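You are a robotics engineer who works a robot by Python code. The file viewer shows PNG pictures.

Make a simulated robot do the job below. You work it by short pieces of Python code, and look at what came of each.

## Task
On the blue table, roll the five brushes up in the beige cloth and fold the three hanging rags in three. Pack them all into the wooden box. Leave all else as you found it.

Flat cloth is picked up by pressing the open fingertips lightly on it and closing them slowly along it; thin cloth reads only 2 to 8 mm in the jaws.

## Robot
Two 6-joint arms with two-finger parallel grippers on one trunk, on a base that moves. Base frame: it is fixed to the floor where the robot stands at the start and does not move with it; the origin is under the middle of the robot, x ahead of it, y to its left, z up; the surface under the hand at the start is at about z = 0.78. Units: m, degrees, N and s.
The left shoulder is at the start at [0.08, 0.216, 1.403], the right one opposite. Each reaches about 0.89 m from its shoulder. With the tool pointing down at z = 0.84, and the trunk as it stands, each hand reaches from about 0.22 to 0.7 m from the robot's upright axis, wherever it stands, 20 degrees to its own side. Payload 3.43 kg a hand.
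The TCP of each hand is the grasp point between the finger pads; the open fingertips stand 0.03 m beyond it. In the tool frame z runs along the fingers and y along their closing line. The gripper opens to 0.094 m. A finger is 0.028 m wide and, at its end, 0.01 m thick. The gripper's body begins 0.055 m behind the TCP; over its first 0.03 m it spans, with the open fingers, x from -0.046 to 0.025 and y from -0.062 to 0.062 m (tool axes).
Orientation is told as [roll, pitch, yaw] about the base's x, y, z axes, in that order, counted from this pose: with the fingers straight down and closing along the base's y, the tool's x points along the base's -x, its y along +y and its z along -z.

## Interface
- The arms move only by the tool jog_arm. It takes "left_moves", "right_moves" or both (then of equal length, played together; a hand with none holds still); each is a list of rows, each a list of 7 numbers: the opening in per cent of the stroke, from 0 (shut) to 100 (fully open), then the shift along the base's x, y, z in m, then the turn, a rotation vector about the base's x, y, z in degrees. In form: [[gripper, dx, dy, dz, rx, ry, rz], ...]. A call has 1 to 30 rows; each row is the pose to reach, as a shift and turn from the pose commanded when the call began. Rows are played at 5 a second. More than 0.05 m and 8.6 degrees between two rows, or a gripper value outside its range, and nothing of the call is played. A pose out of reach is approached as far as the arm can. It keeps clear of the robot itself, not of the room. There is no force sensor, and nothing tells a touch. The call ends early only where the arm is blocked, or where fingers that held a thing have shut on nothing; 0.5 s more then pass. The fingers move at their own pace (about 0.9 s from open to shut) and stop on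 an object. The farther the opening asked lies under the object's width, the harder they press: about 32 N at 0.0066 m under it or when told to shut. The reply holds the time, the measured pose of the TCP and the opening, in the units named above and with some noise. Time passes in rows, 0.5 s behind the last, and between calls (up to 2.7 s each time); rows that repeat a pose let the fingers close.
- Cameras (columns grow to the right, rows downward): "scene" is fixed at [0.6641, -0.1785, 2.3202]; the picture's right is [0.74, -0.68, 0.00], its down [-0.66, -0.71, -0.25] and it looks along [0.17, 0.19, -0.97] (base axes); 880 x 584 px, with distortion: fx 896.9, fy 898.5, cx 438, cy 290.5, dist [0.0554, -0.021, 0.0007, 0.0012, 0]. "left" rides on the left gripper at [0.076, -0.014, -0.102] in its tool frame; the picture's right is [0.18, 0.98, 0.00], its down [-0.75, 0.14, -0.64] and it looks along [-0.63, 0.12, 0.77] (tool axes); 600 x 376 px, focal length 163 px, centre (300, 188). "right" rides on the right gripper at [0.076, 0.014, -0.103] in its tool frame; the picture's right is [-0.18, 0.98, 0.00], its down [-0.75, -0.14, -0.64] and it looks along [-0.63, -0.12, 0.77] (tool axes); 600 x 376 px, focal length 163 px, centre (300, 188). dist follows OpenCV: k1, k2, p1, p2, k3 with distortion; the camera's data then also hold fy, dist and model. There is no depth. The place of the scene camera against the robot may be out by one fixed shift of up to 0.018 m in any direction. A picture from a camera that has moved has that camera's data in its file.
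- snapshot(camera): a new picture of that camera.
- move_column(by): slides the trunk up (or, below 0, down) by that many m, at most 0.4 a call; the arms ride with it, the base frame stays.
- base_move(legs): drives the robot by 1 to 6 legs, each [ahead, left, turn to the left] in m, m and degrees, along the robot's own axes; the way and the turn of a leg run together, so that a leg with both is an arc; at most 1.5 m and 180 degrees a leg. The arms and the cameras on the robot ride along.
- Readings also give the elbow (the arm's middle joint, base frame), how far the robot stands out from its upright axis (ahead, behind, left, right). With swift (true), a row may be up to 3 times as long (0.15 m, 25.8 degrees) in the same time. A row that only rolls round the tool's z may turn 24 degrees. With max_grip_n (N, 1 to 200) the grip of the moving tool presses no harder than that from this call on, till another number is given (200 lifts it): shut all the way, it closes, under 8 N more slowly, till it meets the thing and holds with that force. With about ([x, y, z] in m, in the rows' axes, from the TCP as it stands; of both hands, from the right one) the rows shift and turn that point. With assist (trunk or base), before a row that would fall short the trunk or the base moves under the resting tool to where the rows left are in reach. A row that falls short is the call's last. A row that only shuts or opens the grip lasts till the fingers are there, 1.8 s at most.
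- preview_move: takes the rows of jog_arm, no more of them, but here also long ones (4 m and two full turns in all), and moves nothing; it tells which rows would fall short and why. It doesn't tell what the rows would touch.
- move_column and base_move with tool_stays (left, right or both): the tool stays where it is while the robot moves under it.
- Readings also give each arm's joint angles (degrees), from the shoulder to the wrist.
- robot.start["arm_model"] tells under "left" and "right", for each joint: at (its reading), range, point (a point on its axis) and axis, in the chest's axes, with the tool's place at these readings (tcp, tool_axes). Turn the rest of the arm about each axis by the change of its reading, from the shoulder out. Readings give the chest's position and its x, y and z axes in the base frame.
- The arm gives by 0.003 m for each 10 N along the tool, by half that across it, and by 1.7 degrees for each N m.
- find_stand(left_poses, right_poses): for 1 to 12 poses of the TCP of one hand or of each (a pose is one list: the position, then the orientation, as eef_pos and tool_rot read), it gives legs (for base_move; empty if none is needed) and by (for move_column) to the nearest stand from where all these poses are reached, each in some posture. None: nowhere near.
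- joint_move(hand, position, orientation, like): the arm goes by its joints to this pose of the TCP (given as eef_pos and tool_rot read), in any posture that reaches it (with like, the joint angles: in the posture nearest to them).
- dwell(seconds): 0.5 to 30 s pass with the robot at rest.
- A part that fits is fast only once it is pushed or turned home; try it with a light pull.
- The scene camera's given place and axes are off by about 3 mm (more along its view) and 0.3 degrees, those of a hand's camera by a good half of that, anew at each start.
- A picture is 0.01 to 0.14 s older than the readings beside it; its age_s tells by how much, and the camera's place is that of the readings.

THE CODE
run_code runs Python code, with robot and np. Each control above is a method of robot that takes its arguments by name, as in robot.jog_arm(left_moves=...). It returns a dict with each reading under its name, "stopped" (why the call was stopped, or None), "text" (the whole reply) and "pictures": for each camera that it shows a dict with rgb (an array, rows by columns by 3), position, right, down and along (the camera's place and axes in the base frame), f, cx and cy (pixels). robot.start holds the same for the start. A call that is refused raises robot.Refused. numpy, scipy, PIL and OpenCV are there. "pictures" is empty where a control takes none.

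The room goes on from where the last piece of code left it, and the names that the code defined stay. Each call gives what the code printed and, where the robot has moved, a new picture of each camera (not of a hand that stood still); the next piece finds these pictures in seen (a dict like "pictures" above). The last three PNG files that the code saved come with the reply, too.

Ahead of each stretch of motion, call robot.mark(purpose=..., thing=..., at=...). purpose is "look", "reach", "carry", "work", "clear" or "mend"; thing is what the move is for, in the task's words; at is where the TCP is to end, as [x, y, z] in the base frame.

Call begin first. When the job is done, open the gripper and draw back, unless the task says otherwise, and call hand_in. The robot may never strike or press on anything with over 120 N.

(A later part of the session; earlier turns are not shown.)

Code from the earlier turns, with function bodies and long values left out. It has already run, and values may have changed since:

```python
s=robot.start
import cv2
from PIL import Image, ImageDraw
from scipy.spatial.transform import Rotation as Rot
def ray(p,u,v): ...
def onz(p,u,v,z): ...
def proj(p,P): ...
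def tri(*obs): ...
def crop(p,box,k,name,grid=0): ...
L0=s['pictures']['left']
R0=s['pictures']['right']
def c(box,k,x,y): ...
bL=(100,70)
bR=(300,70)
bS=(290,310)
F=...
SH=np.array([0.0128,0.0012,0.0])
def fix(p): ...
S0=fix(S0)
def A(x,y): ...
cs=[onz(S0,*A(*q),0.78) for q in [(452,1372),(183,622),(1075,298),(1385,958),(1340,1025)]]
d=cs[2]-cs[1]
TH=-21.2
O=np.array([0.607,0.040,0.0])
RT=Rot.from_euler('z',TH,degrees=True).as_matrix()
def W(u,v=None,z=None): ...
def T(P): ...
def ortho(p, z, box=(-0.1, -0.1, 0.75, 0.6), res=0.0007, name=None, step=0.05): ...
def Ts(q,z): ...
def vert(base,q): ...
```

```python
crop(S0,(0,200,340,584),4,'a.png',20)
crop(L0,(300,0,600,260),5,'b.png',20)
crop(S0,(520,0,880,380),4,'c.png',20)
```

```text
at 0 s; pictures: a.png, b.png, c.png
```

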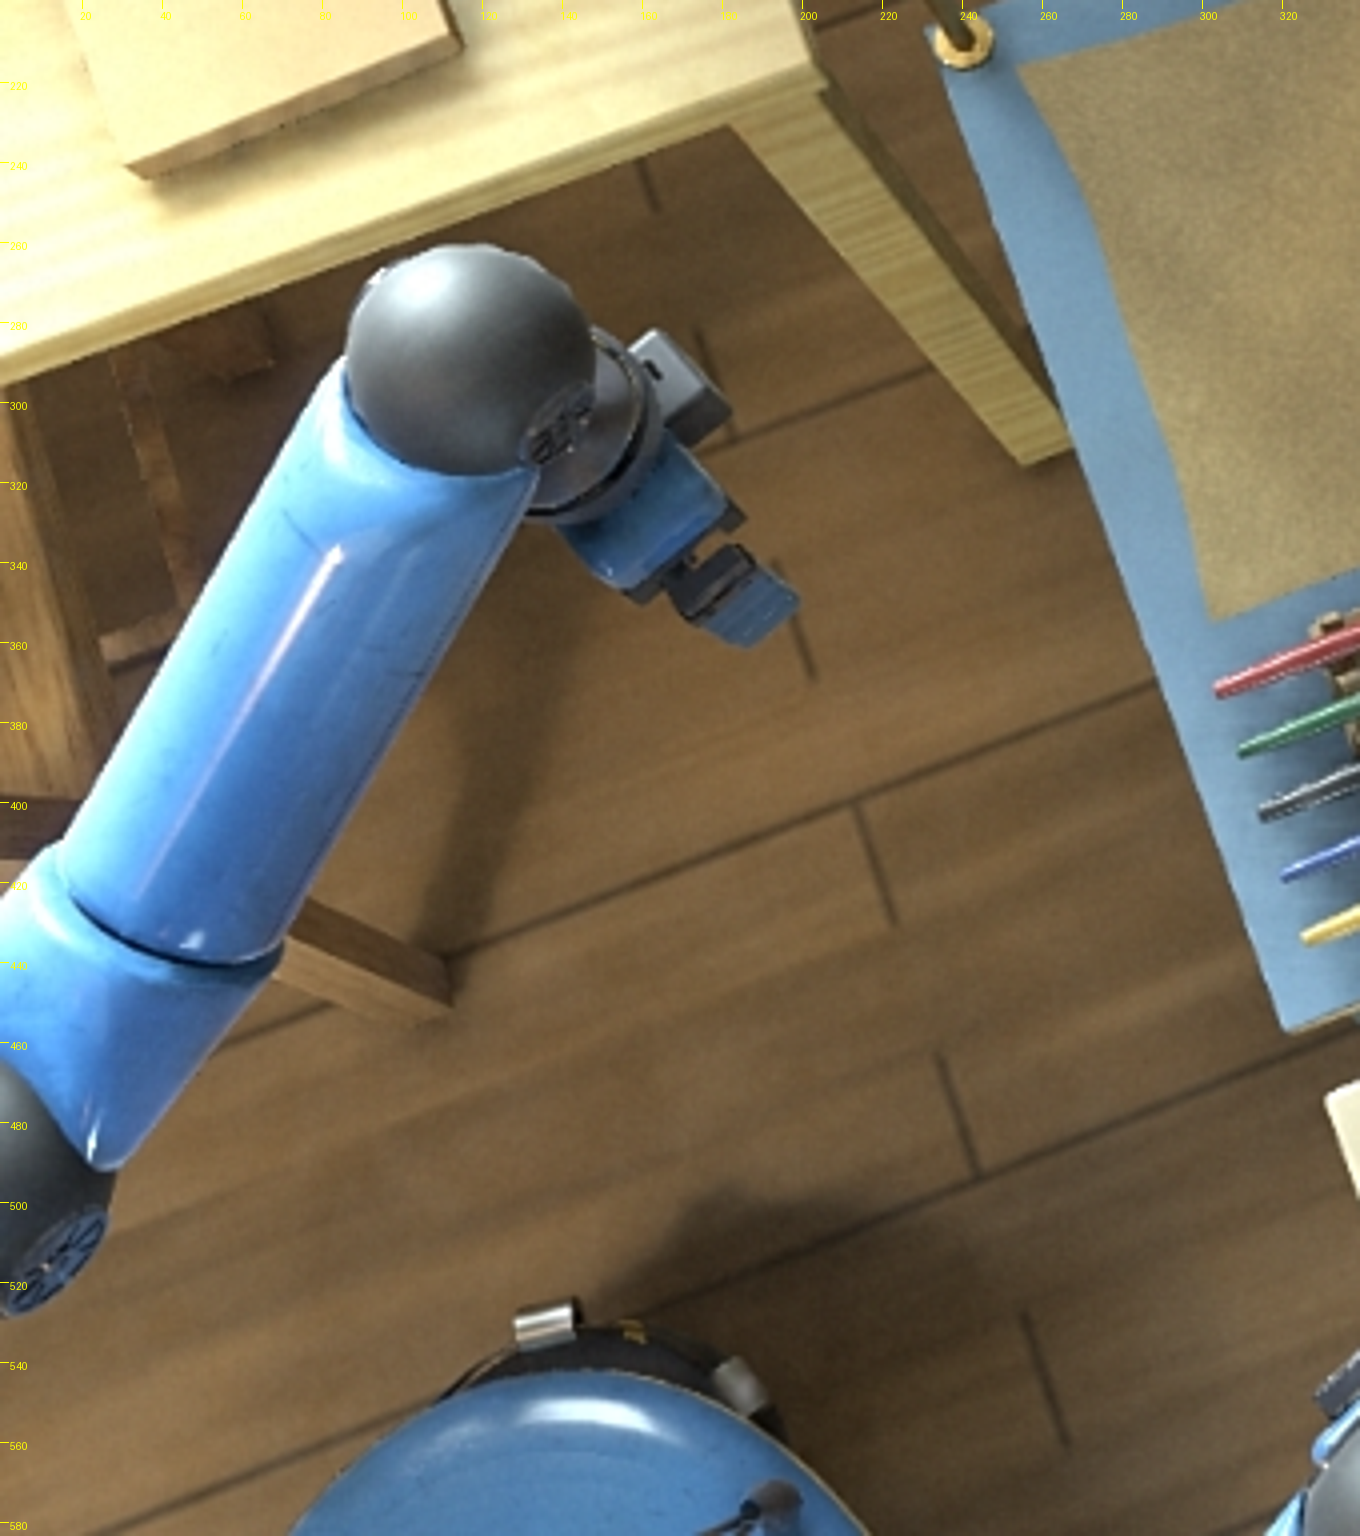

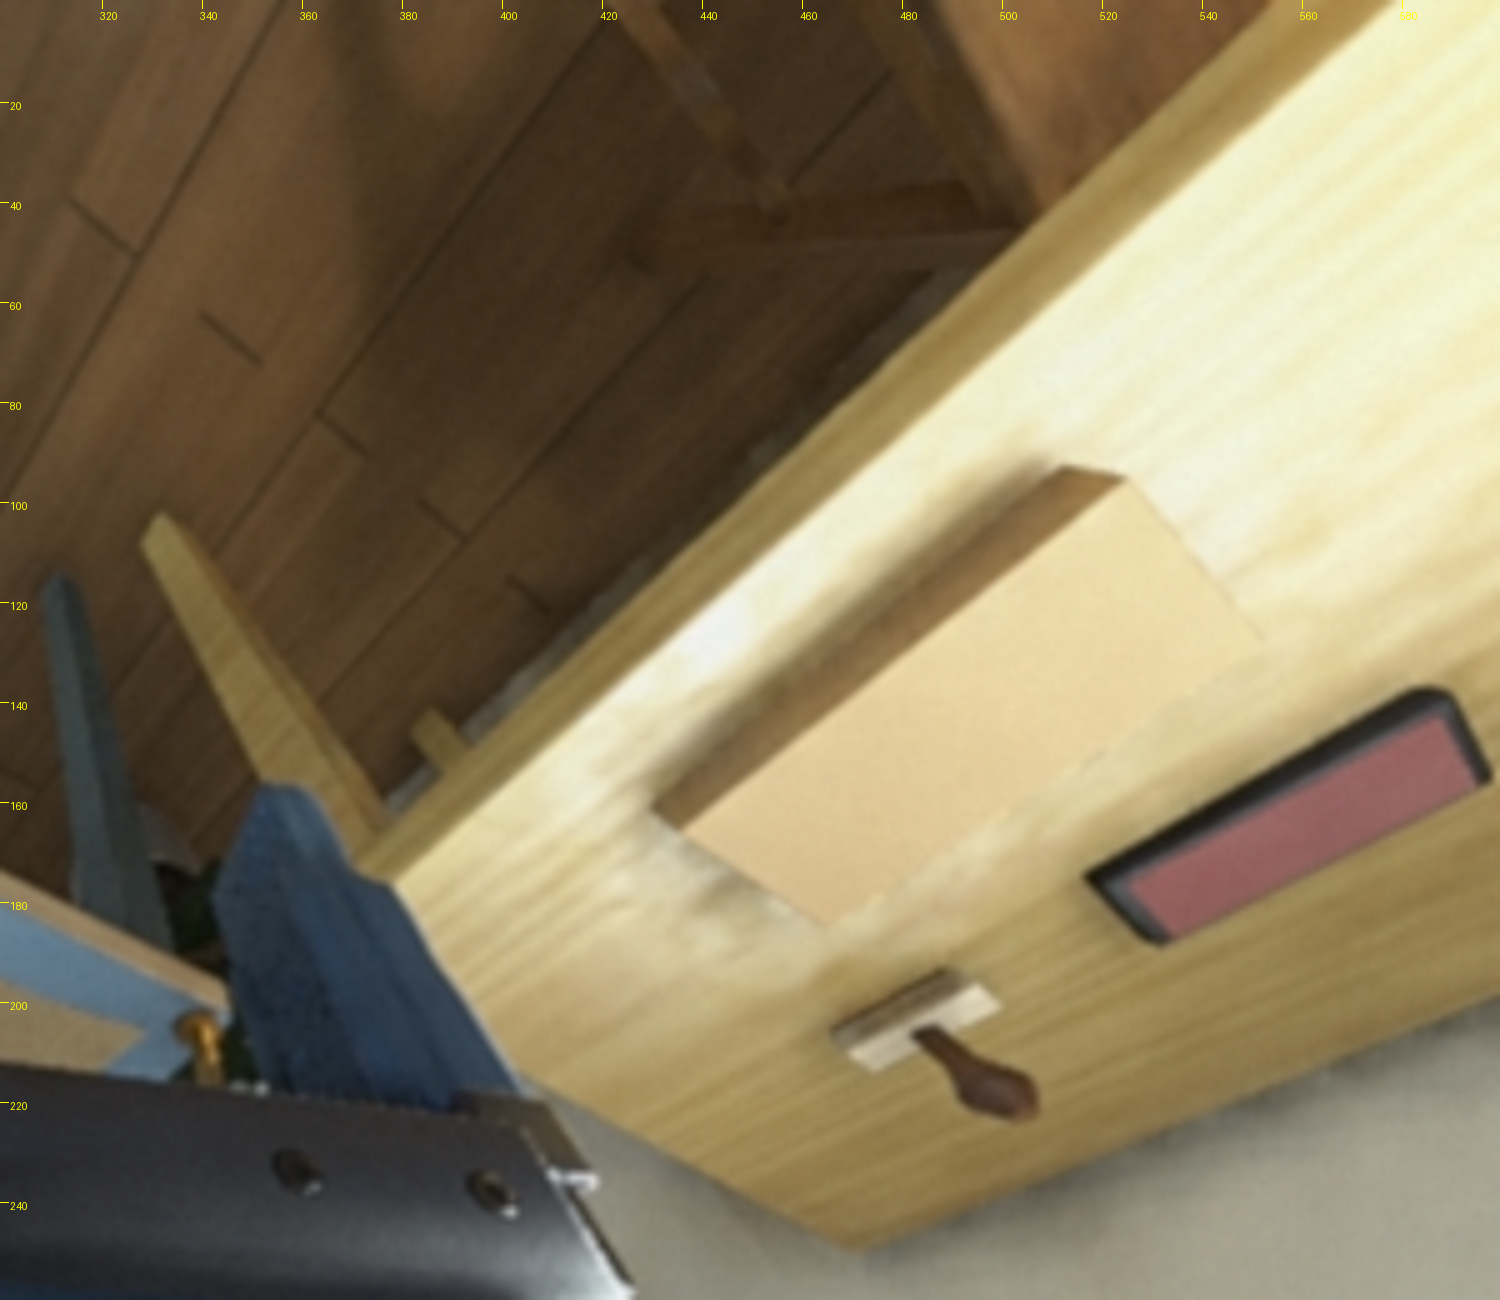

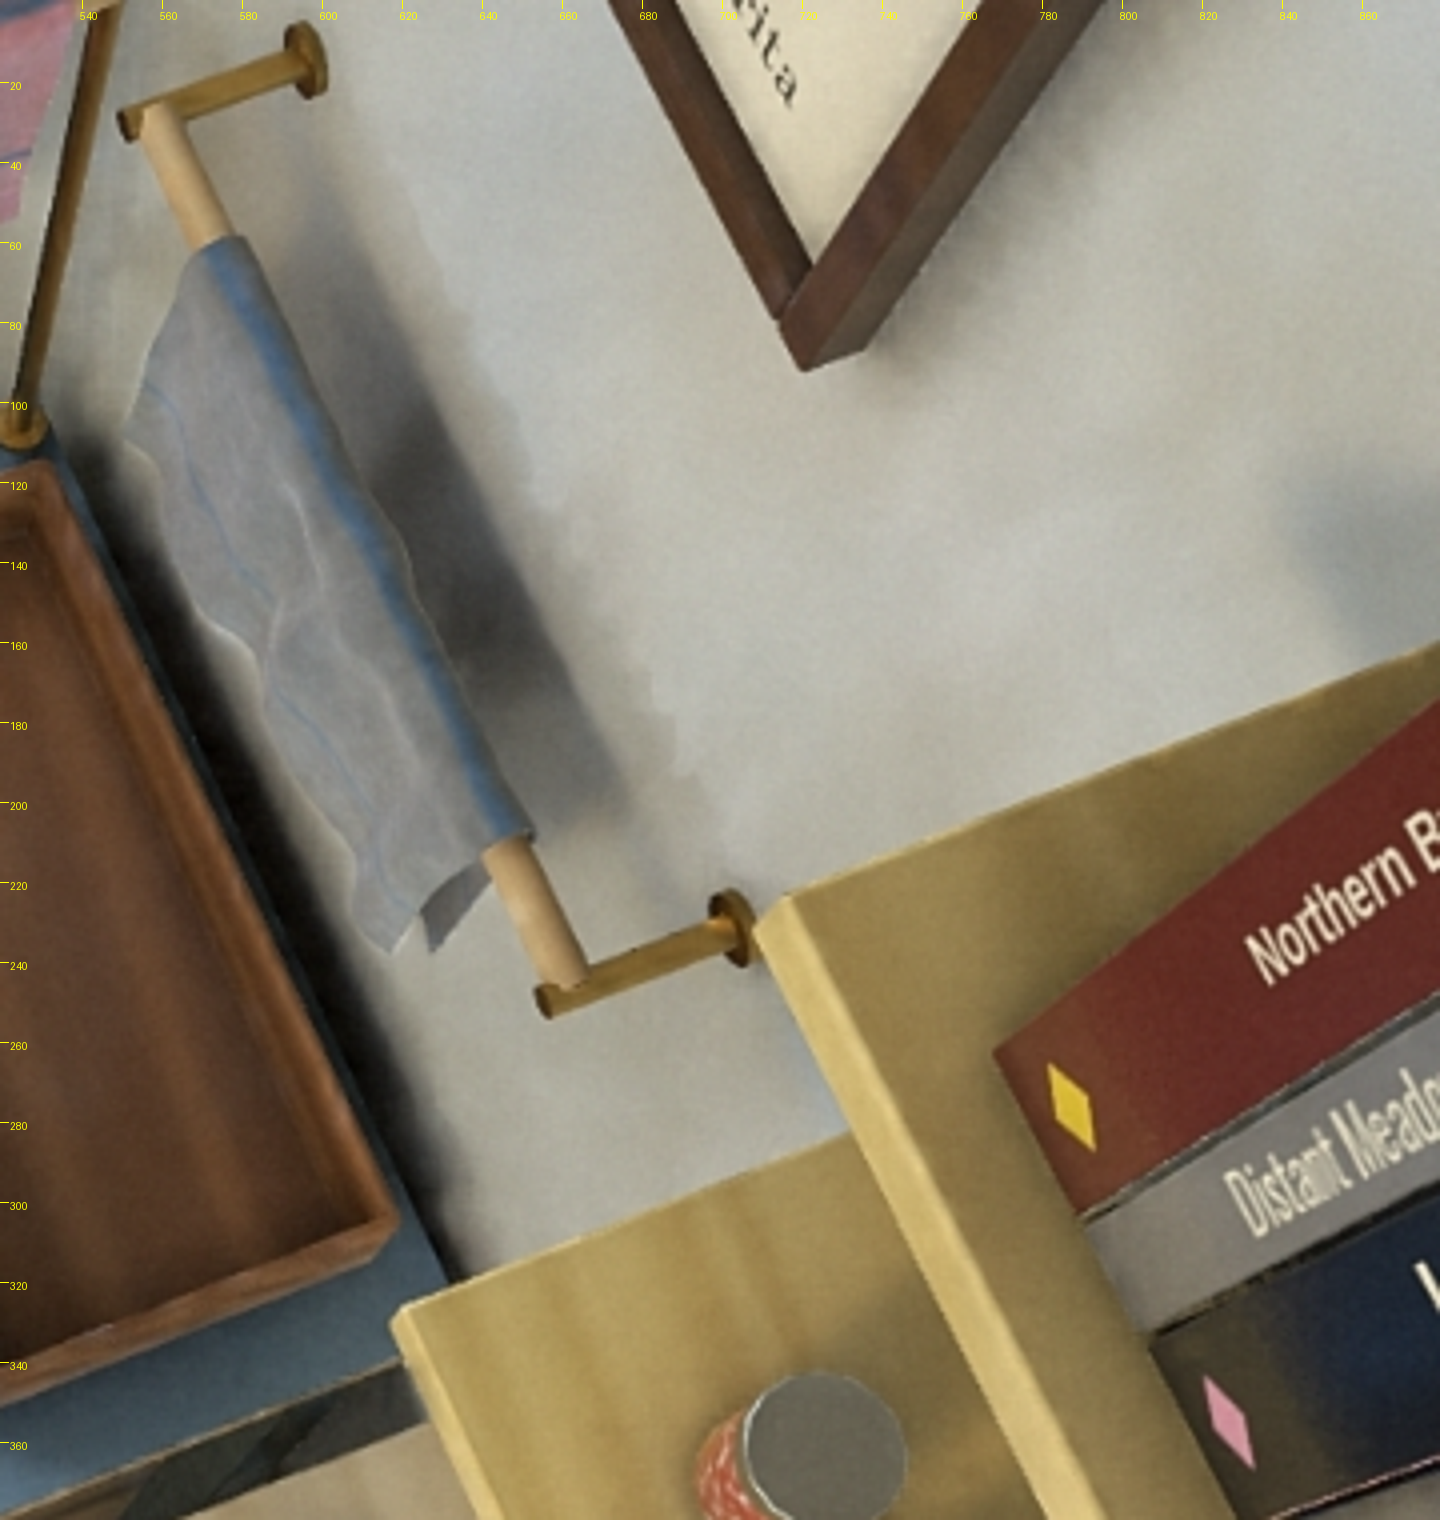

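```python
def sp(box,k,x,y,z,p=None): return T(onz(p or S0,*c(box,k,x,y),z))
for q in [(452,1005),(445,957),(405,1018),(1022,465),(272,365)]: print(q,sp((0,200),4,*q,0))
print('desk corner',sp((0,200),4,812,62,0.78))
print('table leg FL',sp((300,0),5,58,578,0,L0),'desk leg',sp((300,0),5,140,545,0,L0),sp((300,0),5,160,512,0,L0))
print('table leg FR',sp((100,70),5,745,20,0,L0),sp((100,70),5,768,45,0,L0),sp((300,70),5,205,62,0,R0), 'other',sp((300,70),5,110,45,0,R0))
for z in (0.05,0.1,0.2,0.3):
    print(z,[np.linalg.norm(onz(S0,*c((0,200),4,*q),z)[:2]) for q in [(290,1530),(450,1400),(600,1372),(750,1420),(865,1530),(545,1305),(760,1385)]])
print('paper', tri((S0,*c((0,200),4,125,165)),(L0,*c((300,0),5,1128,478))))
# wall rail: wall at u~0.60
def onu(p,u,v,U):
    o,d=ray(p,u,v); o=T(o); d=d@RT; return o+d*(U-o[0])/d[0]
def onv(p,u,v,V):
    o,d=ray(p,u,v); o=T(o); d=d@RT; return o+d*(V-o[1])/d[1]
print('skirting',T(onz(S0,*A(860,365),0)))
for U in (0.595,0.61,0.625):
    a=onu(S0,*c((520,0),4,735,928),U); b=onu(S0,*c((520,0),4,308,58),U); print(U,a,b)
    z=a[2]; print('  rail',sp((520,0),4,565,990,z),sp((520,0),4,158,112,z),'rag',sp((520,0),4,508,838,z),sp((520,0),4,218,242,z))
    print('  shelf',onu(S0,*c((520,0),4,845,1135),U))
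for n,q in dict(w1=(100,350),w2=(565,185),wl1=(160,485),wl2=(578,348),p1=(660,150),p2=(1105,5),pl1=(665,315),pl2=(1062,160)).items(): print(n,onv(S0,*A(*q),0.469),onv(S0,*A(*q),0.457))
```

```text
(452, 1005) [-0.5565  0.2991  0.    ]
(445, 957) [-0.5524  0.3297  0.    ]
(405, 1018) [-0.5861  0.3022  0.    ]
(1022, 465) [-0.1113  0.5004  0.    ]
(272, 365) [-0.5502  0.7463  0.    ]
desk corner [-0.0542  0.4844  0.78  ]
table leg FL [0.0239 0.4302 0.    ] desk leg [-0.0614  0.4946  0.    ] [-0.1034  0.4924  0.    ]
table leg FR [0.0253 0.0164 0.    ] [0.0338 0.0463 0.    ] [0.027  0.0182 0.    ] other [ 0.0307 -0.0833  0.    ]
0.05 [np.float64(0.32724387005155015), np.float64(0.32475600446392006), np.float64(0.30390151305799007), np.float64(0.2652406357495436), np.float64(0.21942417176176449), np.float64(0.35212955249858247), np.float64(0.28551061105670916)]
0.1 [np.float64(0.31426805780108646), np.float64(0.3171113702368099), np.float64(0.3009763597027132), np.float64(0.26758002781910106), np.float64(0.22676862552081065), np.float64(0.34702403847522845), np.float64(0.28753832077309927)]
0.2 [np.float64(0.2904812615976099), np.float64(0.30422399386070564), np.float64(0.29743809234783075), np.float64(0.2741739756594541), np.float64(0.24258843173849076), np.float64(0.3389056861244268), np.float64(0.2933594704669892)]
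0.3 [np.float64(0.27020723835167176), np.float64(0.2948783742983627), np.float64(0.2970643524043217), np.float64(0.2831656634060838), np.float64(0.2596838247761623), np.float64(0.33374000140960447), np.float64(0.3014155341270699)]
paper (array([0.4799, 0.6712, 0.7933]), [0.0012, 0.0012])
skirting [0.592  0.8254 0.    ]
0.595 [0.595  0.0394 1.2177] [0.595  0.3768 1.2162]
  rail [0.5358 0.0403 1.2177] [0.5387 0.3762 1.2177] rag [0.5405 0.0938 1.2177] [0.5383 0.3238 1.2177]
  shelf [ 0.595  -0.0361  1.223 ]
0.61 [0.61   0.0466 1.181 ] [0.61   0.3952 1.1795]
  rail [0.5488 0.0475 1.181 ] [0.5518 0.3946 1.181 ] rag [0.5536 0.1028 1.181 ] [0.5514 0.3404 1.181 ]
  shelf [ 0.61   -0.0314  1.1865]
0.625 [0.625  0.0538 1.1444] [0.625  0.4137 1.1428]
  rail [0.5618 0.0548 1.1444] [0.5649 0.413  1.1444] rag [0.5668 0.1118 1.1444] [0.5645 0.3571 1.1444]
  shelf [ 0.625  -0.0267  1.15  ]
w1 [0.0384 0.469  1.1442] [0.0403 0.457  1.166 ]
w2 [0.2729 0.469  1.1462] [0.2705 0.457  1.168 ]
wl1 [0.0301 0.469  0.989 ] [0.0322 0.457  1.0137]
wl2 [0.2646 0.469  0.9756] [0.2624 0.457  1.0005]
p1 [0.3219 0.469  1.1475] [0.3186 0.457  1.1693]
p2 [0.5562 0.469  1.1351] [0.5485 0.457  1.1571]
pl1 [0.3152 0.469  0.9776] [0.3121 0.457  1.0026]
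pl2 [0.5478 0.469  0.9912] [0.5403 0.457  1.0159]
at 0 s; pictures: none, as the robot has not moved
```

```python
im=Image.fromarray(S0['rgb']).crop((40,500,260,584)); k=7
im=im.resize((im.width*k,im.height*k),Image.BICUBIC); d=ImageDraw.Draw(im)
a=np.radians(np.arange(0,360,2))
for r,z,col in [(0.29,0.3,'red'),(0.28,0.2,'yellow'),(0.32,0.07,'lime')]:
    q=proj(S0,np.stack([r*np.cos(a),r*np.sin(a),z+0*a],-1)); q=(q-[40,500]+.5)*k
    d.line([tuple(x) for x in q],fill=col)
im.save('a.png')
for q in [(290,1530),(450,1400),(600,1372),(750,1420),(865,1530),(545,1305),(760,1385)]:
    for z in (0.06,0.3):
        P=onz(S0,*c((0,200),4,*q),z); print(q,z,P,np.degrees(np.arctan2(P[1],P[0])))
```

```text
(290, 1530) 0.06 [-0.0457  0.3214  0.06  ] 98.08862153727327
(290, 1530) 0.3 [0.0311 0.2684 0.3   ] 83.40056061935749
(450, 1400) 0.06 [0.0672 0.3161 0.06  ] 77.99637855938292
(450, 1400) 0.3 [0.132  0.2637 0.3   ] 63.41829497421494
(600, 1372) 0.06 [0.1422 0.2679 0.06  ] 62.0377217971301
(600, 1372) 0.3 [0.199  0.2206 0.3   ] 47.94886424664489
(750, 1420) 0.06 [0.1907 0.1849 0.06  ] 44.118311352379216
(750, 1420) 0.3 [0.2423 0.1465 0.3   ] 31.14866810860001
(865, 1530) 0.06 [0.202  0.0894 0.06  ] 23.86328146795468
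(865, 1530) 0.3 [0.2524 0.061  0.3   ] 13.593922736842105
(545, 1305) 0.06 [0.1418 0.3212 0.06  ] 66.18439507866573
(545, 1305) 0.3 [0.1986 0.2682 0.3   ] 53.48666183537993
(760, 1385) 0.06 [0.2075 0.1966 0.06  ] 43.45980184104256
(760, 1385) 0.3 [0.2573 0.1569 0.3   ] 31.374708842126257
at 0 s; pictures: a.png
```

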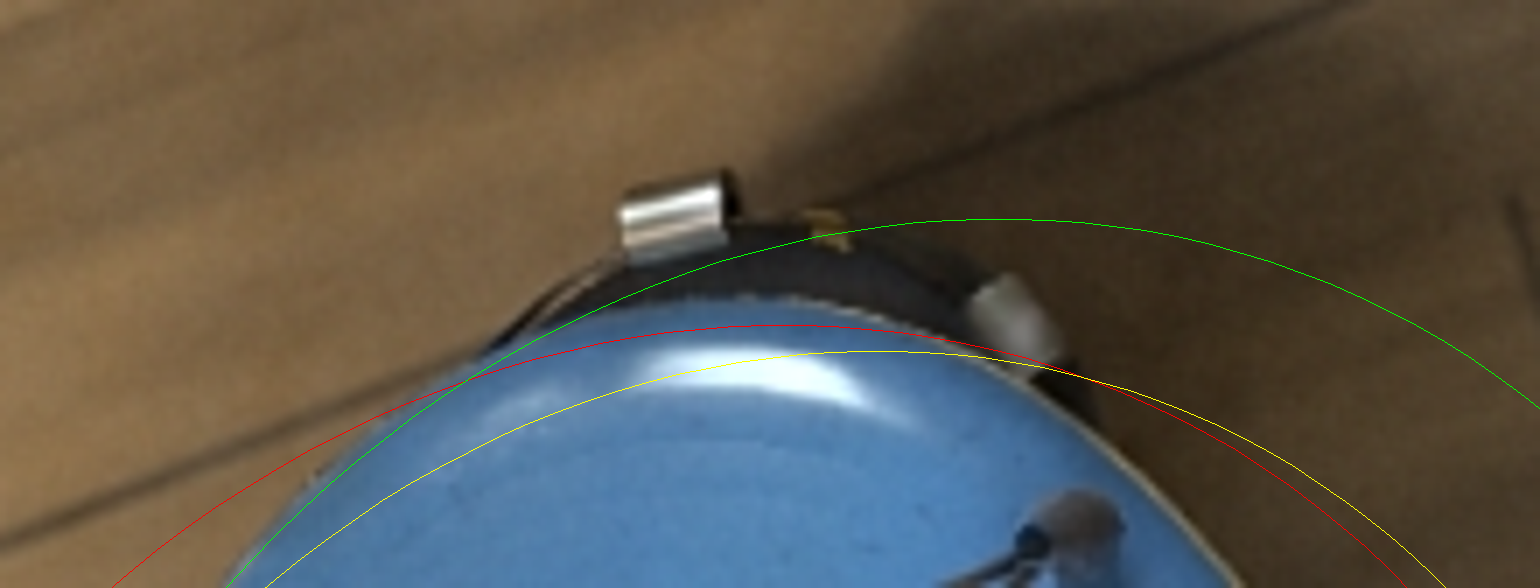

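```python
from scipy.optimize import least_squares
from scipy.spatial.transform import Slerp
AM=s['arm_model']; RREF=np.diag([-1.,1,-1])
def rpy2R(r): return Rot.from_euler('xyz',r,degrees=True).as_matrix()@RREF
def R2rpy(R): return Rot.from_matrix(R@RREF).as_euler('xyz',degrees=True)
def rv(a,deg): 
    a=np.asarray(a,float); return Rot.from_rotvec(a/np.linalg.norm(a)*np.radians(deg)).as_matrix()
JI=[0,1,3,4,5,6]
def fk(h,q):
    m=AM[h]; R=np.eye(3); t=np.zeros(3); pts=[]
    for k,i in enumerate(JI):
        p=np.array(m['point'][i]); pts.append(R@p+t)
        Ri=rv(m['axis'][i],q[k]-m['at'][i]); t=t+R@(p-Ri@p); R=R@Ri
    return R@np.array(m['tcp'])+t, R@np.array(m['tool_axes']).T, pts
def ik(h,pT,RTl,stand,q0=None):
    # pT,RTl in table frame; stand=(u,v,heading rel. table,chest z)
    Rc=rv([0,0,1],stand[2]); p=Rc.T@(np.array(pT)-[stand[0],stand[1],stand[3]]); R=Rc.T@RTl
    m=AM[h]; lo=np.array([m['range'][i][0] for i in JI]);hi=np.array([m['range'][i][1] for i in JI])
    def f(q):
        a,b,_=fk(h,q); return np.r_[(a-p),0.2*Rot.from_matrix(b@R.T).as_rotvec()]
    best=None
    for q in ([q0] if q0 is not None else [[0,30,60,0,-80,0],[0,30,60,0,-80,120],[0,30,60,0,-80,-120],[0,40,60,90,-40,-90],[0,40,60,-90,-40,90],[0,40,60,0,30,0]]):
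        r=least_squares(f,np.clip(q,lo+.1,hi-.1),bounds=(lo,hi),x_scale=50,max_nfev=60)
        e=np.linalg.norm(r.fun)
        if best is None or e<best[1]: best=(r.x,e)
        if e<1e-3: break
    pts=[Rc@x+[stand[0],stand[1],stand[3]] for x in fk(h,best[0])[2]]
    return best[0].round(0),round(best[1],4),pts[2].round(3),pts[4].round(3)
def down(yaw=0,tilt=0,side=0):
    # table frame. yaw about the vertical, then tilt (+ = fingers point to +u), side (+ = fingers point to +v)
    return rv([1,0,0],side)@rv([0,1,0],-tilt)@rv([0,0,1],yaw)@RREF
for cz in (1.3,1.4,1.5):
    st=(-0.315,0.09,0,cz); print(cz)
    print(' R rack',ik('right',[0.115,0.09,0.823],down(),st))
    print(' R place',ik('right',[0.12,0.305,0.812],down(90),st))
    print(' L place',ik('left',[0.12,0.305,0.812],down(90),st))
    print(' L rack',ik('left',[0.115,0.03,0.823],down(),st))
    print(' L back50',ik('left',[0.14,0.305,0.82],down(90,-50),st))
    print(' R back50',ik('right',[0.14,0.25,0.82],down(90,-50),st))
    print(' L edge',ik('left',[0.04,0.38,0.87],down(90),st))
```

```text
1.3
 R rack (array([ -32.,   10.,  100.,    0., -111.,   32.]), np.float64(0.0), array([-0.149, -0.073,  0.95 ]), array([0.115, 0.09 , 1.028]))
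 R place (array([-50.,  35.,  60.,   0., -95., -40.]), np.float64(0.0), array([-0.083,  0.058,  1.025]), array([0.12 , 0.305, 1.017]))
 L place (array([  -0.,    1.,  109.,    0., -111.,   90.]), np.float64(0.0), array([-0.19 ,  0.306,  0.939]), array([0.12 , 0.305, 1.017]))
 L rack (array([ -38.,   16.,   93.,    0., -109.,   38.]), np.float64(0.0), array([-0.131,  0.223,  0.961]), array([0.115, 0.03 , 1.028]))
 L back50 (array([  -0.,   55.,    2.,    0., -114.,   90.]), np.float64(0.0323), array([0.083, 0.305, 1.124]), array([0.33 , 0.305, 0.921]))
 R back50 (array([ -35.,   56.,   12.,   28., -103.,  -55.]), np.float64(0.0386), array([0.029, 0.059, 1.13 ]), array([0.26 , 0.221, 0.982]))
 L edge (array([  15.,  -10.,  130.,    0., -115.,   75.]), np.float64(0.0205), array([-0.261,  0.299,  0.937]), array([0.022, 0.375, 1.063]))
1.4
 R rack (array([-32.,   9.,  84.,   0., -93.,  32.]), np.float64(0.0), array([-0.157, -0.077,  1.048]), array([0.115, 0.09 , 1.028]))
 R place (array([-50.,  42.,  29.,   0., -71., -40.]), np.float64(0.0), array([-0.063,  0.083,  1.156]), array([0.12 , 0.305, 1.017]))
 L place (array([ -0.,  -0.,  93.,   0., -93.,  90.]), np.float64(0.0), array([-0.199,  0.306,  1.038]), array([0.12 , 0.305, 1.017]))
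 L rack (array([-38.,  15.,  76.,   0., -91.,  38.]), np.float64(0.0), array([-0.135,  0.227,  1.059]), array([0.115, 0.03 , 1.028]))
 L back50 (array([  -0.,   44.,   12.,    0., -105.,   90.]), np.float64(0.0085), array([0.044, 0.305, 1.166]), array([0.288, 0.305, 0.96 ]))
 R back50 (array([-35.,  50.,  12.,  26., -89., -58.]), np.float64(0.0748), array([0.01 , 0.047, 1.194]), array([0.226, 0.199, 1.013]))
 L edge (array([  15.,  -11.,  114.,    0., -103.,   75.]), np.float64(0.0), array([-0.266,  0.297,  1.037]), array([0.04 , 0.38 , 1.075]))
1.5
 R rack (array([-32.,  13.,  60.,   0., -73.,  32.]), np.float64(0.0), array([-0.135, -0.064,  1.156]), array([0.115, 0.09 , 1.028]))
 R place (array([-50.,  42.,  12.,   0., -47., -40.]), np.float64(0.0441), array([-0.064,  0.082,  1.255]), array([0.087, 0.265, 1.04 ]))
 L place (array([ -0.,   4.,  70.,   0., -74.,  90.]), np.float64(0.0), array([-0.175,  0.306,  1.141]), array([0.12 , 0.305, 1.017]))
 L rack (array([-38.,  20.,  49.,   0., -70.,  38.]), np.float64(0.0), array([-0.109,  0.206,  1.173]), array([0.115, 0.03 , 1.028]))
 L back50 (array([ -0.,  38.,  12.,   0., -89.,  90.]), np.float64(0.0562), array([0.018, 0.305, 1.238]), array([0.24 , 0.305, 1.009]))
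 R back50 (array([-36.,  43.,  12.,  26., -75., -61.]), np.float64(0.1181), array([-0.012,  0.035,  1.262]), array([0.185, 0.176, 1.053]))
 L edge (array([ 15., -10.,  96.,   0., -85.,  75.]), np.float64(0.0), array([-0.263,  0.298,  1.137]), array([0.04 , 0.38 , 1.075]))
at 0 s; pictures: none, as the robot has not moved
```

```python
CMD={}; GR={'left':100.,'right':100.}; LAST=s; LOG=[]
def meas(h,r=None):
    r=r or LAST
    return T(r[h+'_eef_pos']), RT.T@rpy2R(r[h+'_tool_rot'])
def sync(r=None,hands=('left','right')):
    for h in hands: CMD[h]=meas(h,r)
sync(s)
def stand(r=None):
    r=r or LAST; cp=T(r['chest position']); ax=np.array(r['chest axes'])[0]
    return (cp[0],cp[1],np.degrees(np.arctan2(ax[1],ax[0]))-TH,cp[2])
def rep(r,hands=('left','right')):
    print('t',r['t'],'stopped',r['stopped'])
    for h in hands:
        p,R=meas(h,r); e=Rot.from_matrix(R@CMD[h][1].T).as_rotvec(degrees=True)
        print(' ',h,p,'err mm',((p-CMD[h][0])*1000).round(1),'deg',e.round(1),'w',r[h+'_gripper_width'],'q',r[h+'_joint angles'])
def path(h,wps):
    # wps: list of (pos,R,grip,nrows); None keeps. returns list of (p,R,g), straight pieces
    p,R=CMD[h]; g=GR[h]; out=[]
    for (p1,R1,g1,n) in wps:
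        p1=p if p1 is None else np.array(p1,float); R1=R if R1 is None else R1; g1=g if g1 is None else g1
        w=Rot.from_matrix(R1@R.T).as_rotvec()
        for i in range(1,n+1):
            a=i/n; out.append((p+(p1-p)*a,Rot.from_rotvec(w*a).as_matrix()@R,g+(g1-g)*a))
        p,R,g=p1,R1,g1
    return out
def rows(h,seq):
    p0,R0=CMD[h]
    return [[float(np.clip(g,0,100))]+[float(x) for x in RT@(p-p0)]+[float(x) for x in RT@Rot.from_matrix(R@R0.T).as_rotvec(degrees=True)] for p,R,g in seq]
def steps(h,seq):
    q=[CMD[h]]+[x[:2] for x in seq]
    return max(np.linalg.norm(b[0]-a[0]) for a,b in zip(q,q[1:])), max(np.degrees(Rot.from_matrix(b[1]@a[1].T).magnitude()) for a,b in zip(q,q[1:]))
def preview(left=None,right=None):
    kw={}
    for h,q in (('left',left),('right',right)):
        if q: kw[h+'_moves']=rows(h,q); print(h,len(q),'max step',np.round(steps(h,q),3))
    r=robot.preview_move(**kw); print(r['text']); return r
def play(left=None,right=None,quiet=False,**opt):
    global LAST
    kw={h+'_moves':rows(h,q) for h,q in (('left',left),('right',right)) if q}
    r=robot.jog_arm(**kw,**opt); LAST=r
    hs=[h for h,q in (('left',left),('right',right)) if q]
    for h,q in (('left',left),('right',right)):
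        if q: CMD[h]=(q[-1][0].copy(),q[-1][1].copy()); GR[h]=q[-1][2]
    if not quiet or r['stopped']: rep(r,hs)
    if r['stopped']: print(r['text']); raise RuntimeError('stopped')
    return r
def mark(purpose,thing,pT): robot.mark(purpose=purpose,thing=thing,at=[float(x) for x in W(pT)])
def snap(cam):
    r=robot.snapshot(camera=cam); return fix(r['pictures'][cam])
def leg(u,v,hd):
    # one arc leg to the stand (u,v,hd) in table frame
    a=stand(); d=rv([0,0,1],-a[2])@np.array([u-a[0],v-a[1],0]); return [float(d[0]),float(d[1]),float(hd-a[2])]
print(stand())
st=stand(); Rr=rv([0,0,1],st[2])
def rob(x,y,z): return np.array([st[0],st[1],0])+Rr@np.array([x,y,z])
Lq=path('left',[(rob(0.42,0.09,0.95),Rr@down(),100,8)])
Rq=path('right',[(rob(0.36,-0.22,0.95),Rr@down(45),100,8)])
preview(Lq,Rq)
```

```text
(np.float64(-0.5511187974710543), np.float64(-0.2565611838802962), np.float64(21.2), np.float64(1.4032))
left 8 max step [0.035 0.018]
right 8 max step [0.026 5.638]
left hand would fall short: row 2, 3, 4, 5, 6, 7, 8 (row 2: joint 5 at its end (1 is at the shoulder); short by 0.024 m and 0.0 degrees; the last pose is in reach with the trunk moved by 0.05 m; with assist the robot looks for a place from which the rows are in reach)
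right hand would fall short: row 7, 8 (row 7: joint 5 at its end (1 is at the shoulder); short by 0.027 m and 6.0 degrees; the last pose is in reach with the trunk moved by 0.05 m; with assist the robot looks for a place from which the rows are in reach)
at 0 s; pictures: scene
```

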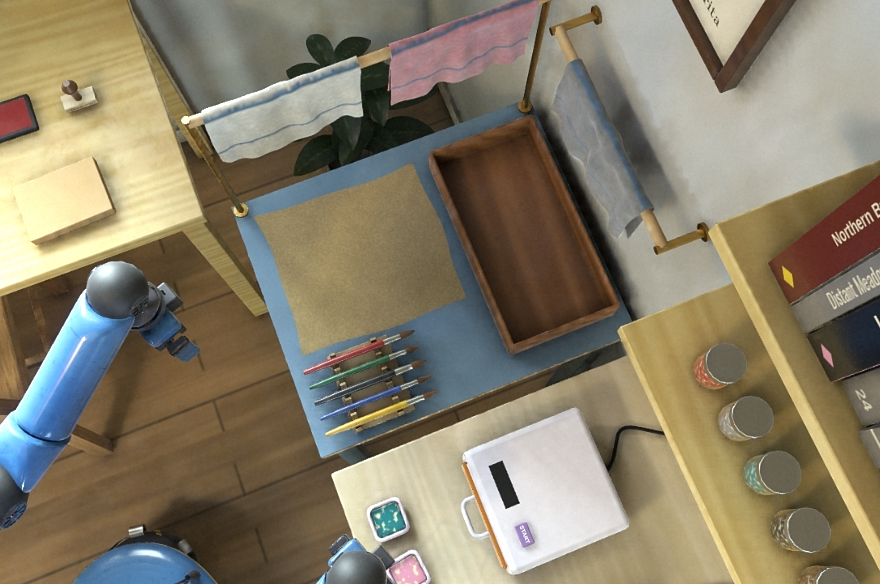

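```python
Lq=path('left',[(rob(0.50,0.22,0.925),Rr@down(),80,4),(rob(0.425,0.07,0.895),Rr@down(),50,5)])
Rq=path('right',[(rob(0.35,-0.22,0.90),Rr@down(45,8),100,9)])
r=preview(Lq,Rq)
if 'short' not in r['text']:
    mark('reach','brushes',Lq[-1][0])
    play(Lq,Rq)
    print(leg(-0.37,-0.02,0))
    mark('reach','brushes',[0.055,0.05,0.895])
    LAST=robot.base_move(legs=[leg(-0.37,-0.02,0)]); print(LAST['text']); sync(); print(stand())
```

```text
left 9 max step [0.034 0.035]
right 9 max step [0.024 5.083]
every row is in reach
t 2.5 stopped None
  left [-0.1806 -0.0378  0.8949] err mm [-0.4 -0.1 -0.1] deg [ 0.1 -0.2  0.1] w 0.0472 q [-23.0, 3.5, 0.0, 103.4, -0.1, -106.7, 23.1]
  right [-0.1451 -0.3345  0.9004] err mm [0.2 0.6 0.4] deg [ 0.1 -0.3 -0.2] w 0.094 q [0.9, -17.5, 0.0, 124.4, 0.1, -98.7, -45.7]
[0.2541231863394934, 0.154829203361703, -21.20572957793221]
t: 5.2
left_eef_pos: [0.6965, 0.012, 0.8956]
left_tool_rot: [0.0, -0.2, -21.4]
left_gripper_width: 0.0472
left_joint angles: [-22.9, 3.5, 0.0, 103.3, -0.1, -106.7, 23.0]
left_elbow: [0.472, 0.233, 1.044]
right_eef_pos: [0.5207, -0.2299, 0.9007]
right_tool_rot: [-5.8, -5.8, 23.5]
right_gripper_width: 0.094
right_joint angles: [0.9, -17.5, 0.0, 124.4, 0.1, -98.7, -45.6]
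right_elbow: [0.204, -0.099, 1.047]
trunk travel left (down, up): [-0.735, 0.105]
robot x, y, heading: [0.2774, 0.1057, -21.6]
stands out: [0.47, 0.36, 0.37, 0.38]
chest position: [0.2753, 0.1027, 1.4032]
chest axes: [[0.9301, -0.3673, 0.0008], [0.3673, 0.9301, 0.0006], [-0.0009, -0.0003, 1.0]]
(np.float64(-0.33192566540733265), np.float64(-0.06149416756001741), np.float64(-0.34925052785462896), np.float64(1.4032))
at 5 s; pictures: scene, right, left
```

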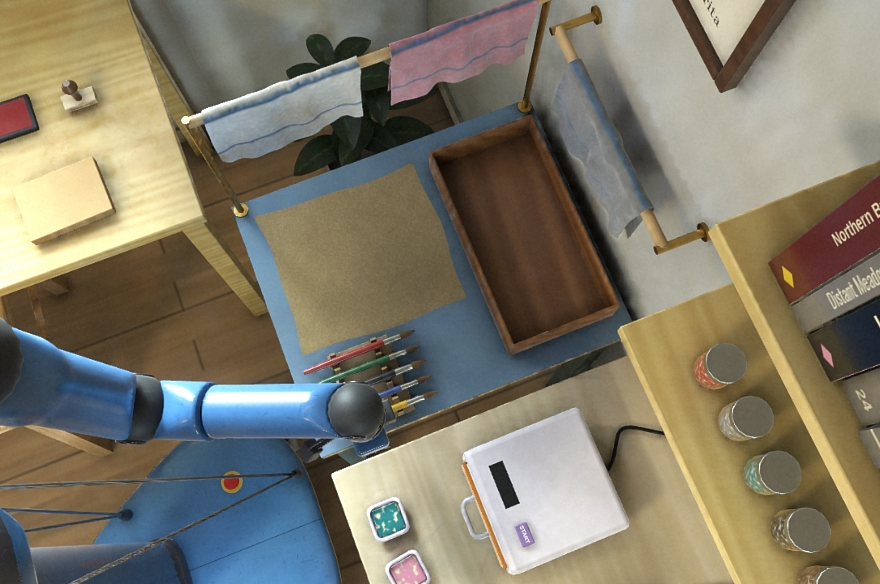

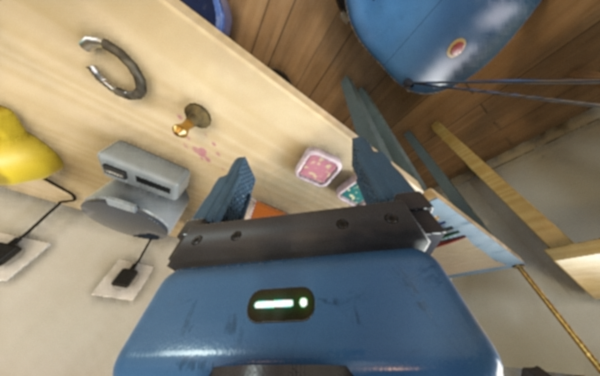

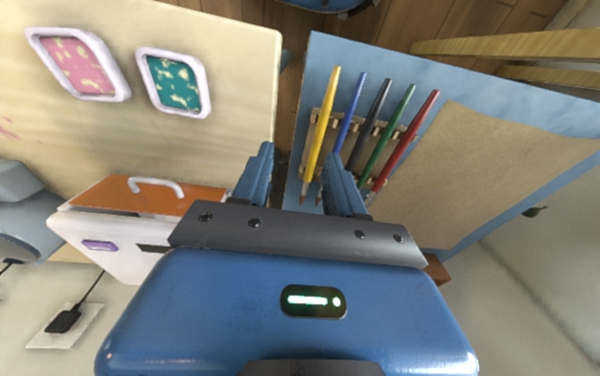

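```python
S1=fix(seen['scene']);L1=seen['left'];R1=seen['right']
X,e=tri((S1,231,482),(R1,457,48)); print('estop',T(X),e)
X,e=tri((S1,299,473),(R1,410,83)); print('anchor',T(X),e)
ortho(S1,0.2,box=(-0.8,-0.5,0.2,0.7),res=0.001,name='a.png',step=0.1)
ortho(R1,0.2,box=(-0.8,-0.5,0.2,0.7),res=0.001,name='b.png',step=0.1)
crop(S1,(0,380,400,584),4,'c.png',20)
```

```text
estop [-0.2452  0.0791  0.2849] [0.0026, 0.0026]
anchor [-0.1031  0.04    0.3065] [0.0038, 0.0038]
at 5 s; pictures: a.png, b.png, c.png
```

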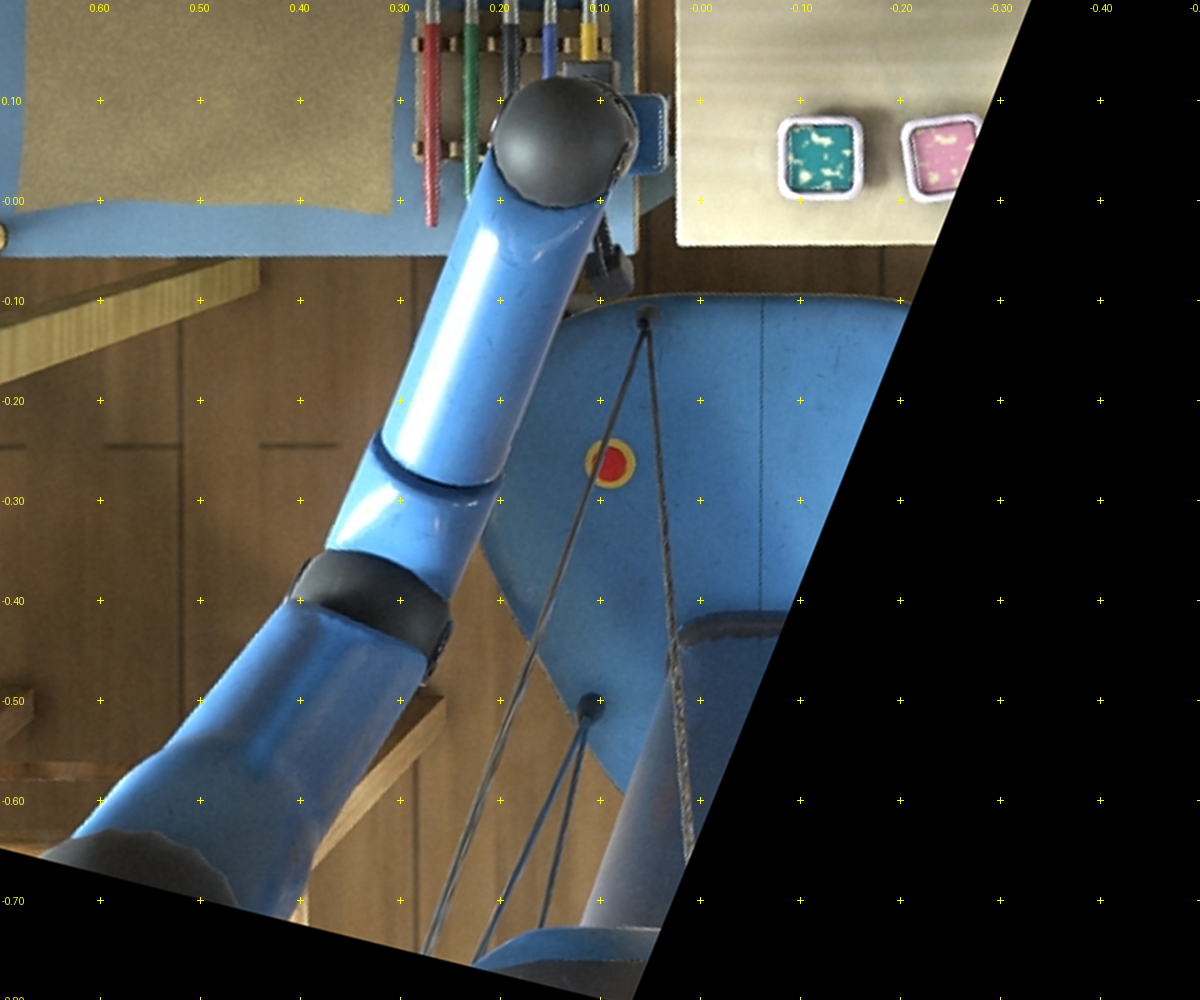

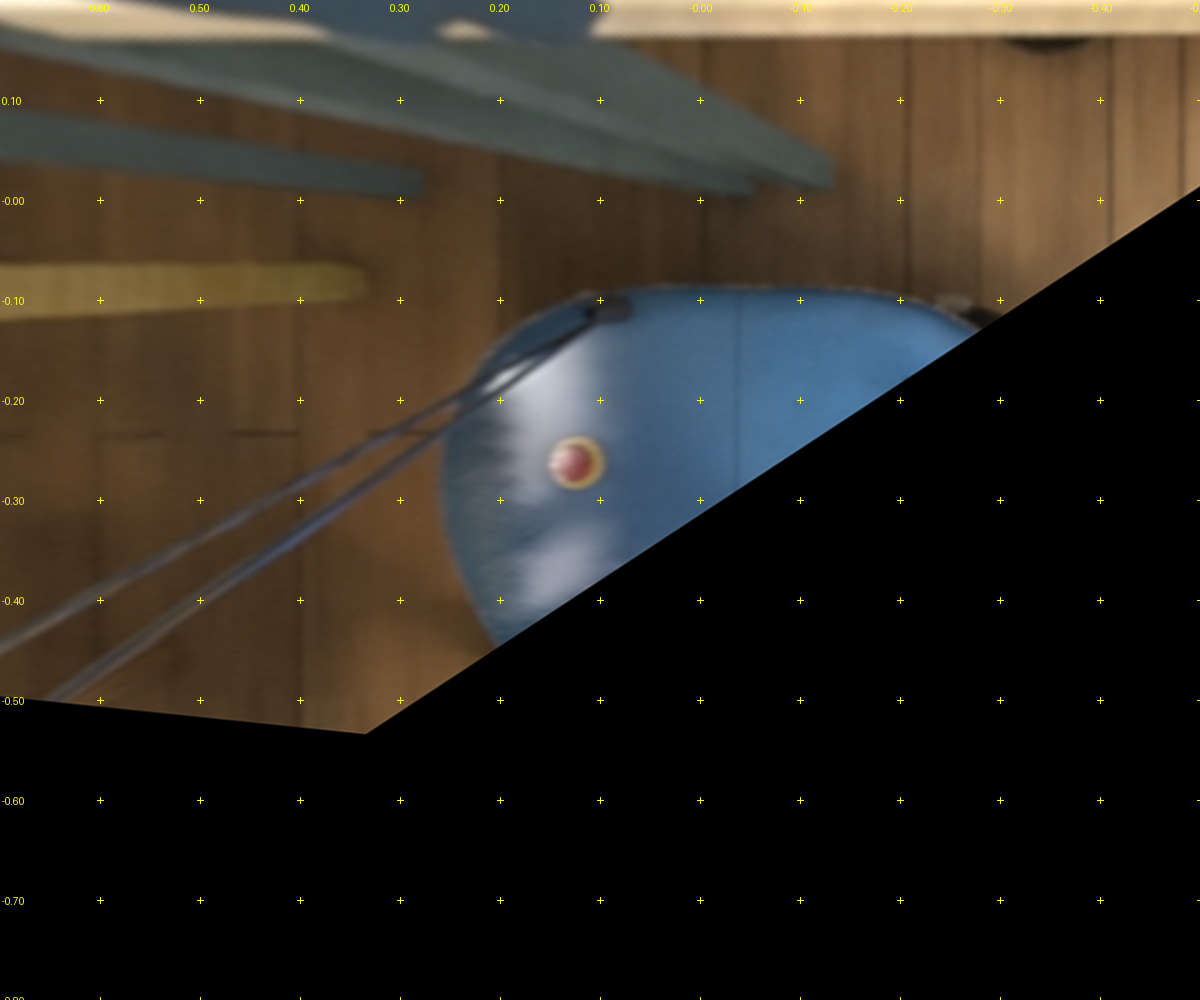

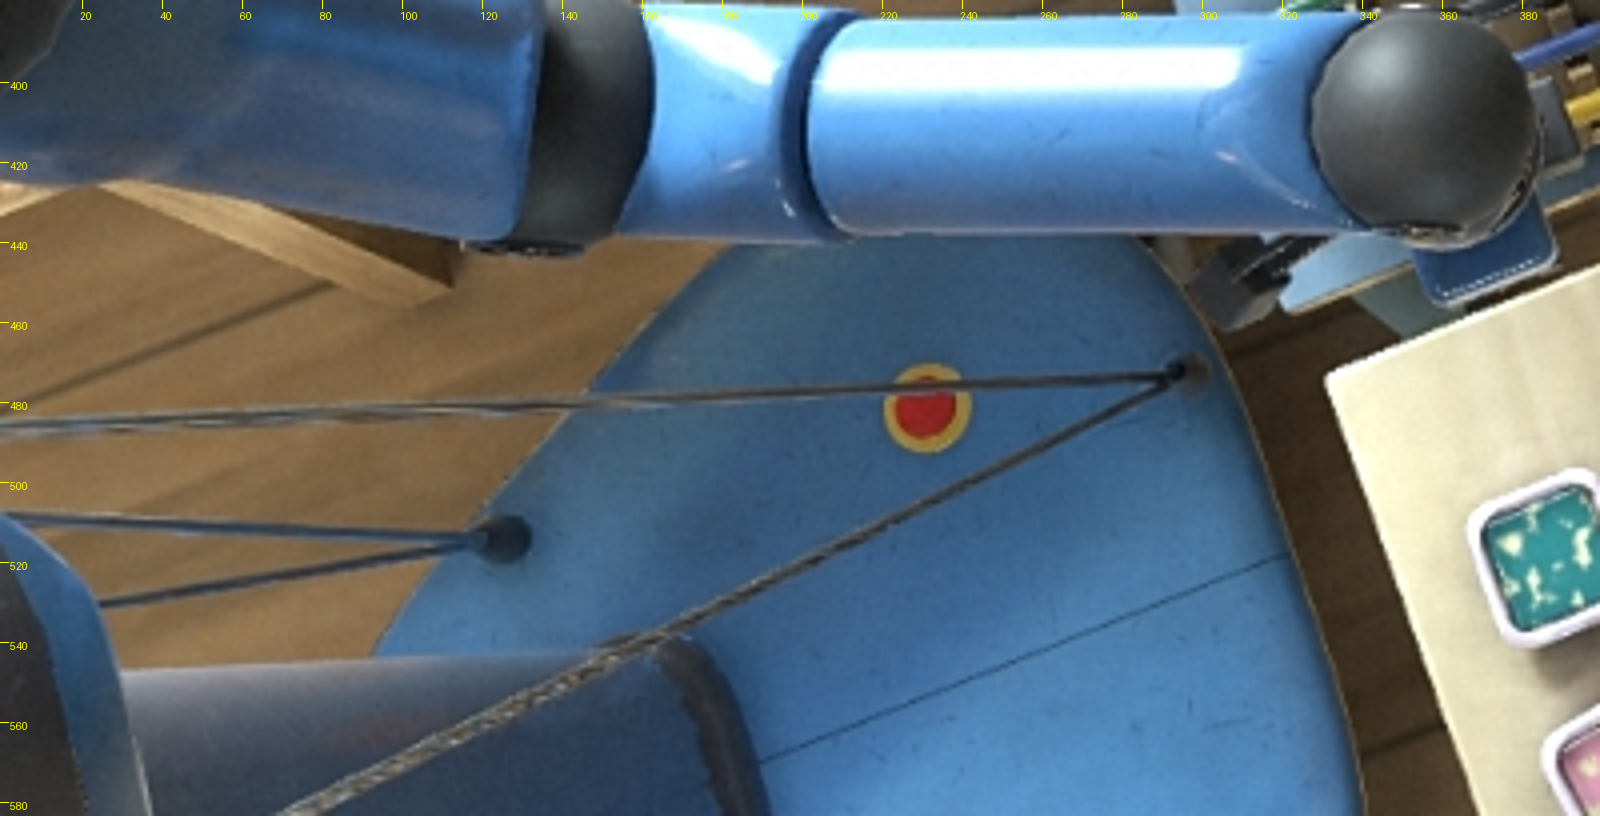

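```python
def leg(u,v,hd):
    a=stand(); th=np.radians(hd-a[2]); d=rv([0,0,1],-a[2]-np.degrees(th)/2)@np.array([u-a[0],v-a[1],0])
    k=1 if abs(th)<1e-4 else (th/2)/np.sin(th/2)
    return [float(d[0]*k),float(d[1]*k),float(hd-a[2])]
mark('reach','brushes',[0.15,0.205,0.895])
LAST=robot.base_move(legs=[leg(-0.275,0.138,0)]); print(LAST['text']); sync(); print(stand()); print(CMD['left'][0])
```

```text
t: 11.0
left_eef_pos: [0.79, 0.1347, 0.8952]
left_tool_rot: [0.0, -0.2, -21.3]
left_gripper_width: 0.0472
left_joint angles: [-22.9, 3.5, 0.0, 103.3, -0.1, -106.7, 23.0]
left_elbow: [0.564, 0.355, 1.044]
right_eef_pos: [0.6147, -0.1076, 0.9005]
right_tool_rot: [-5.8, -5.8, 23.6]
right_gripper_width: 0.094
right_joint angles: [0.9, -17.5, 0.0, 124.4, 0.1, -98.7, -45.6]
right_elbow: [0.296, 0.023, 1.047]
trunk travel left (down, up): [-0.735, 0.105]
robot x, y, heading: [0.3677, 0.2234, -21.7]
stands out: [0.48, 0.38, 0.35, 0.34]
chest position: [0.369, 0.2245, 1.4032]
chest axes: [[0.931, -0.3651, -0.0001], [0.3651, 0.931, 0.0001], [0.0001, -0.0001, 1.0]]
stopped in leg 1: the robot was blocked (the scanner: something stands in the base's way); the commanded pose is now the measured one
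(np.float64(-0.28861279786943794), np.float64(0.08594709364472404), np.float64(-0.21307406165874454), np.float64(1.4032))
[0.1364 0.1545 0.8952]
at 11 s; pictures: scene, right, left
```

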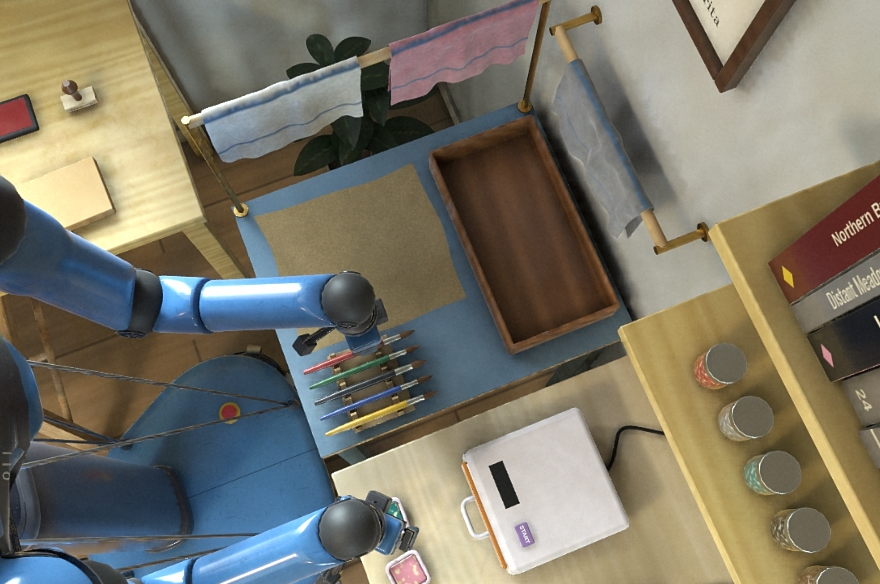

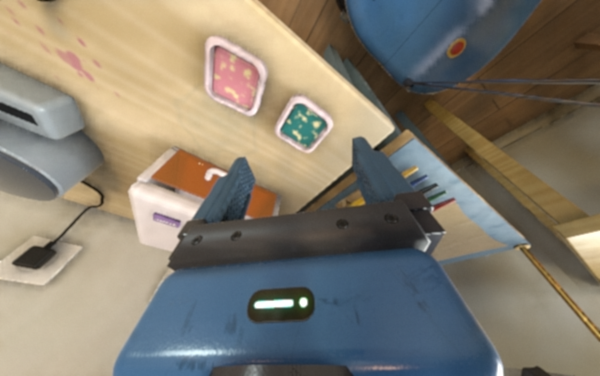

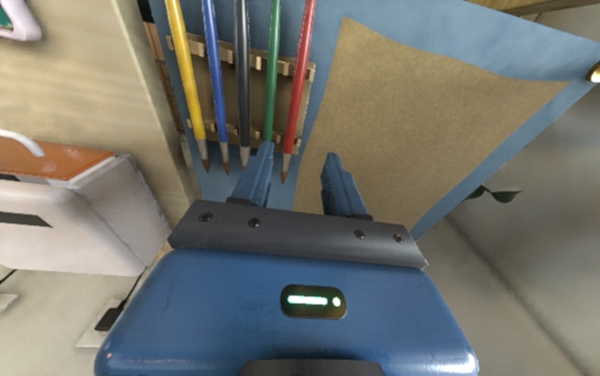

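```python
S2=fix(seen['scene']);L2=seen['left'];R2=seen['right']
def side(ims,name):
    w=sum(i.width for i in ims); h=max(i.height for i in ims); o=Image.new('RGB',(w,h)); x=0
    for i in ims: o.paste(i,(x,0)); x+=i.width
    o.save(name)
bx=(-0.01,-0.01,0.25,0.2)
side([ortho(p,0.798,box=bx,res=0.00035,step=0.02) for p in (S0,L1,L2)],'a.png')
crop(L2,(130,0,400,200),6,'b.png',20)
crop(L1,(280,20,480,220),6,'c.png',20)
```

```text
at 11 s; pictures: a.png, b.png, c.png
```

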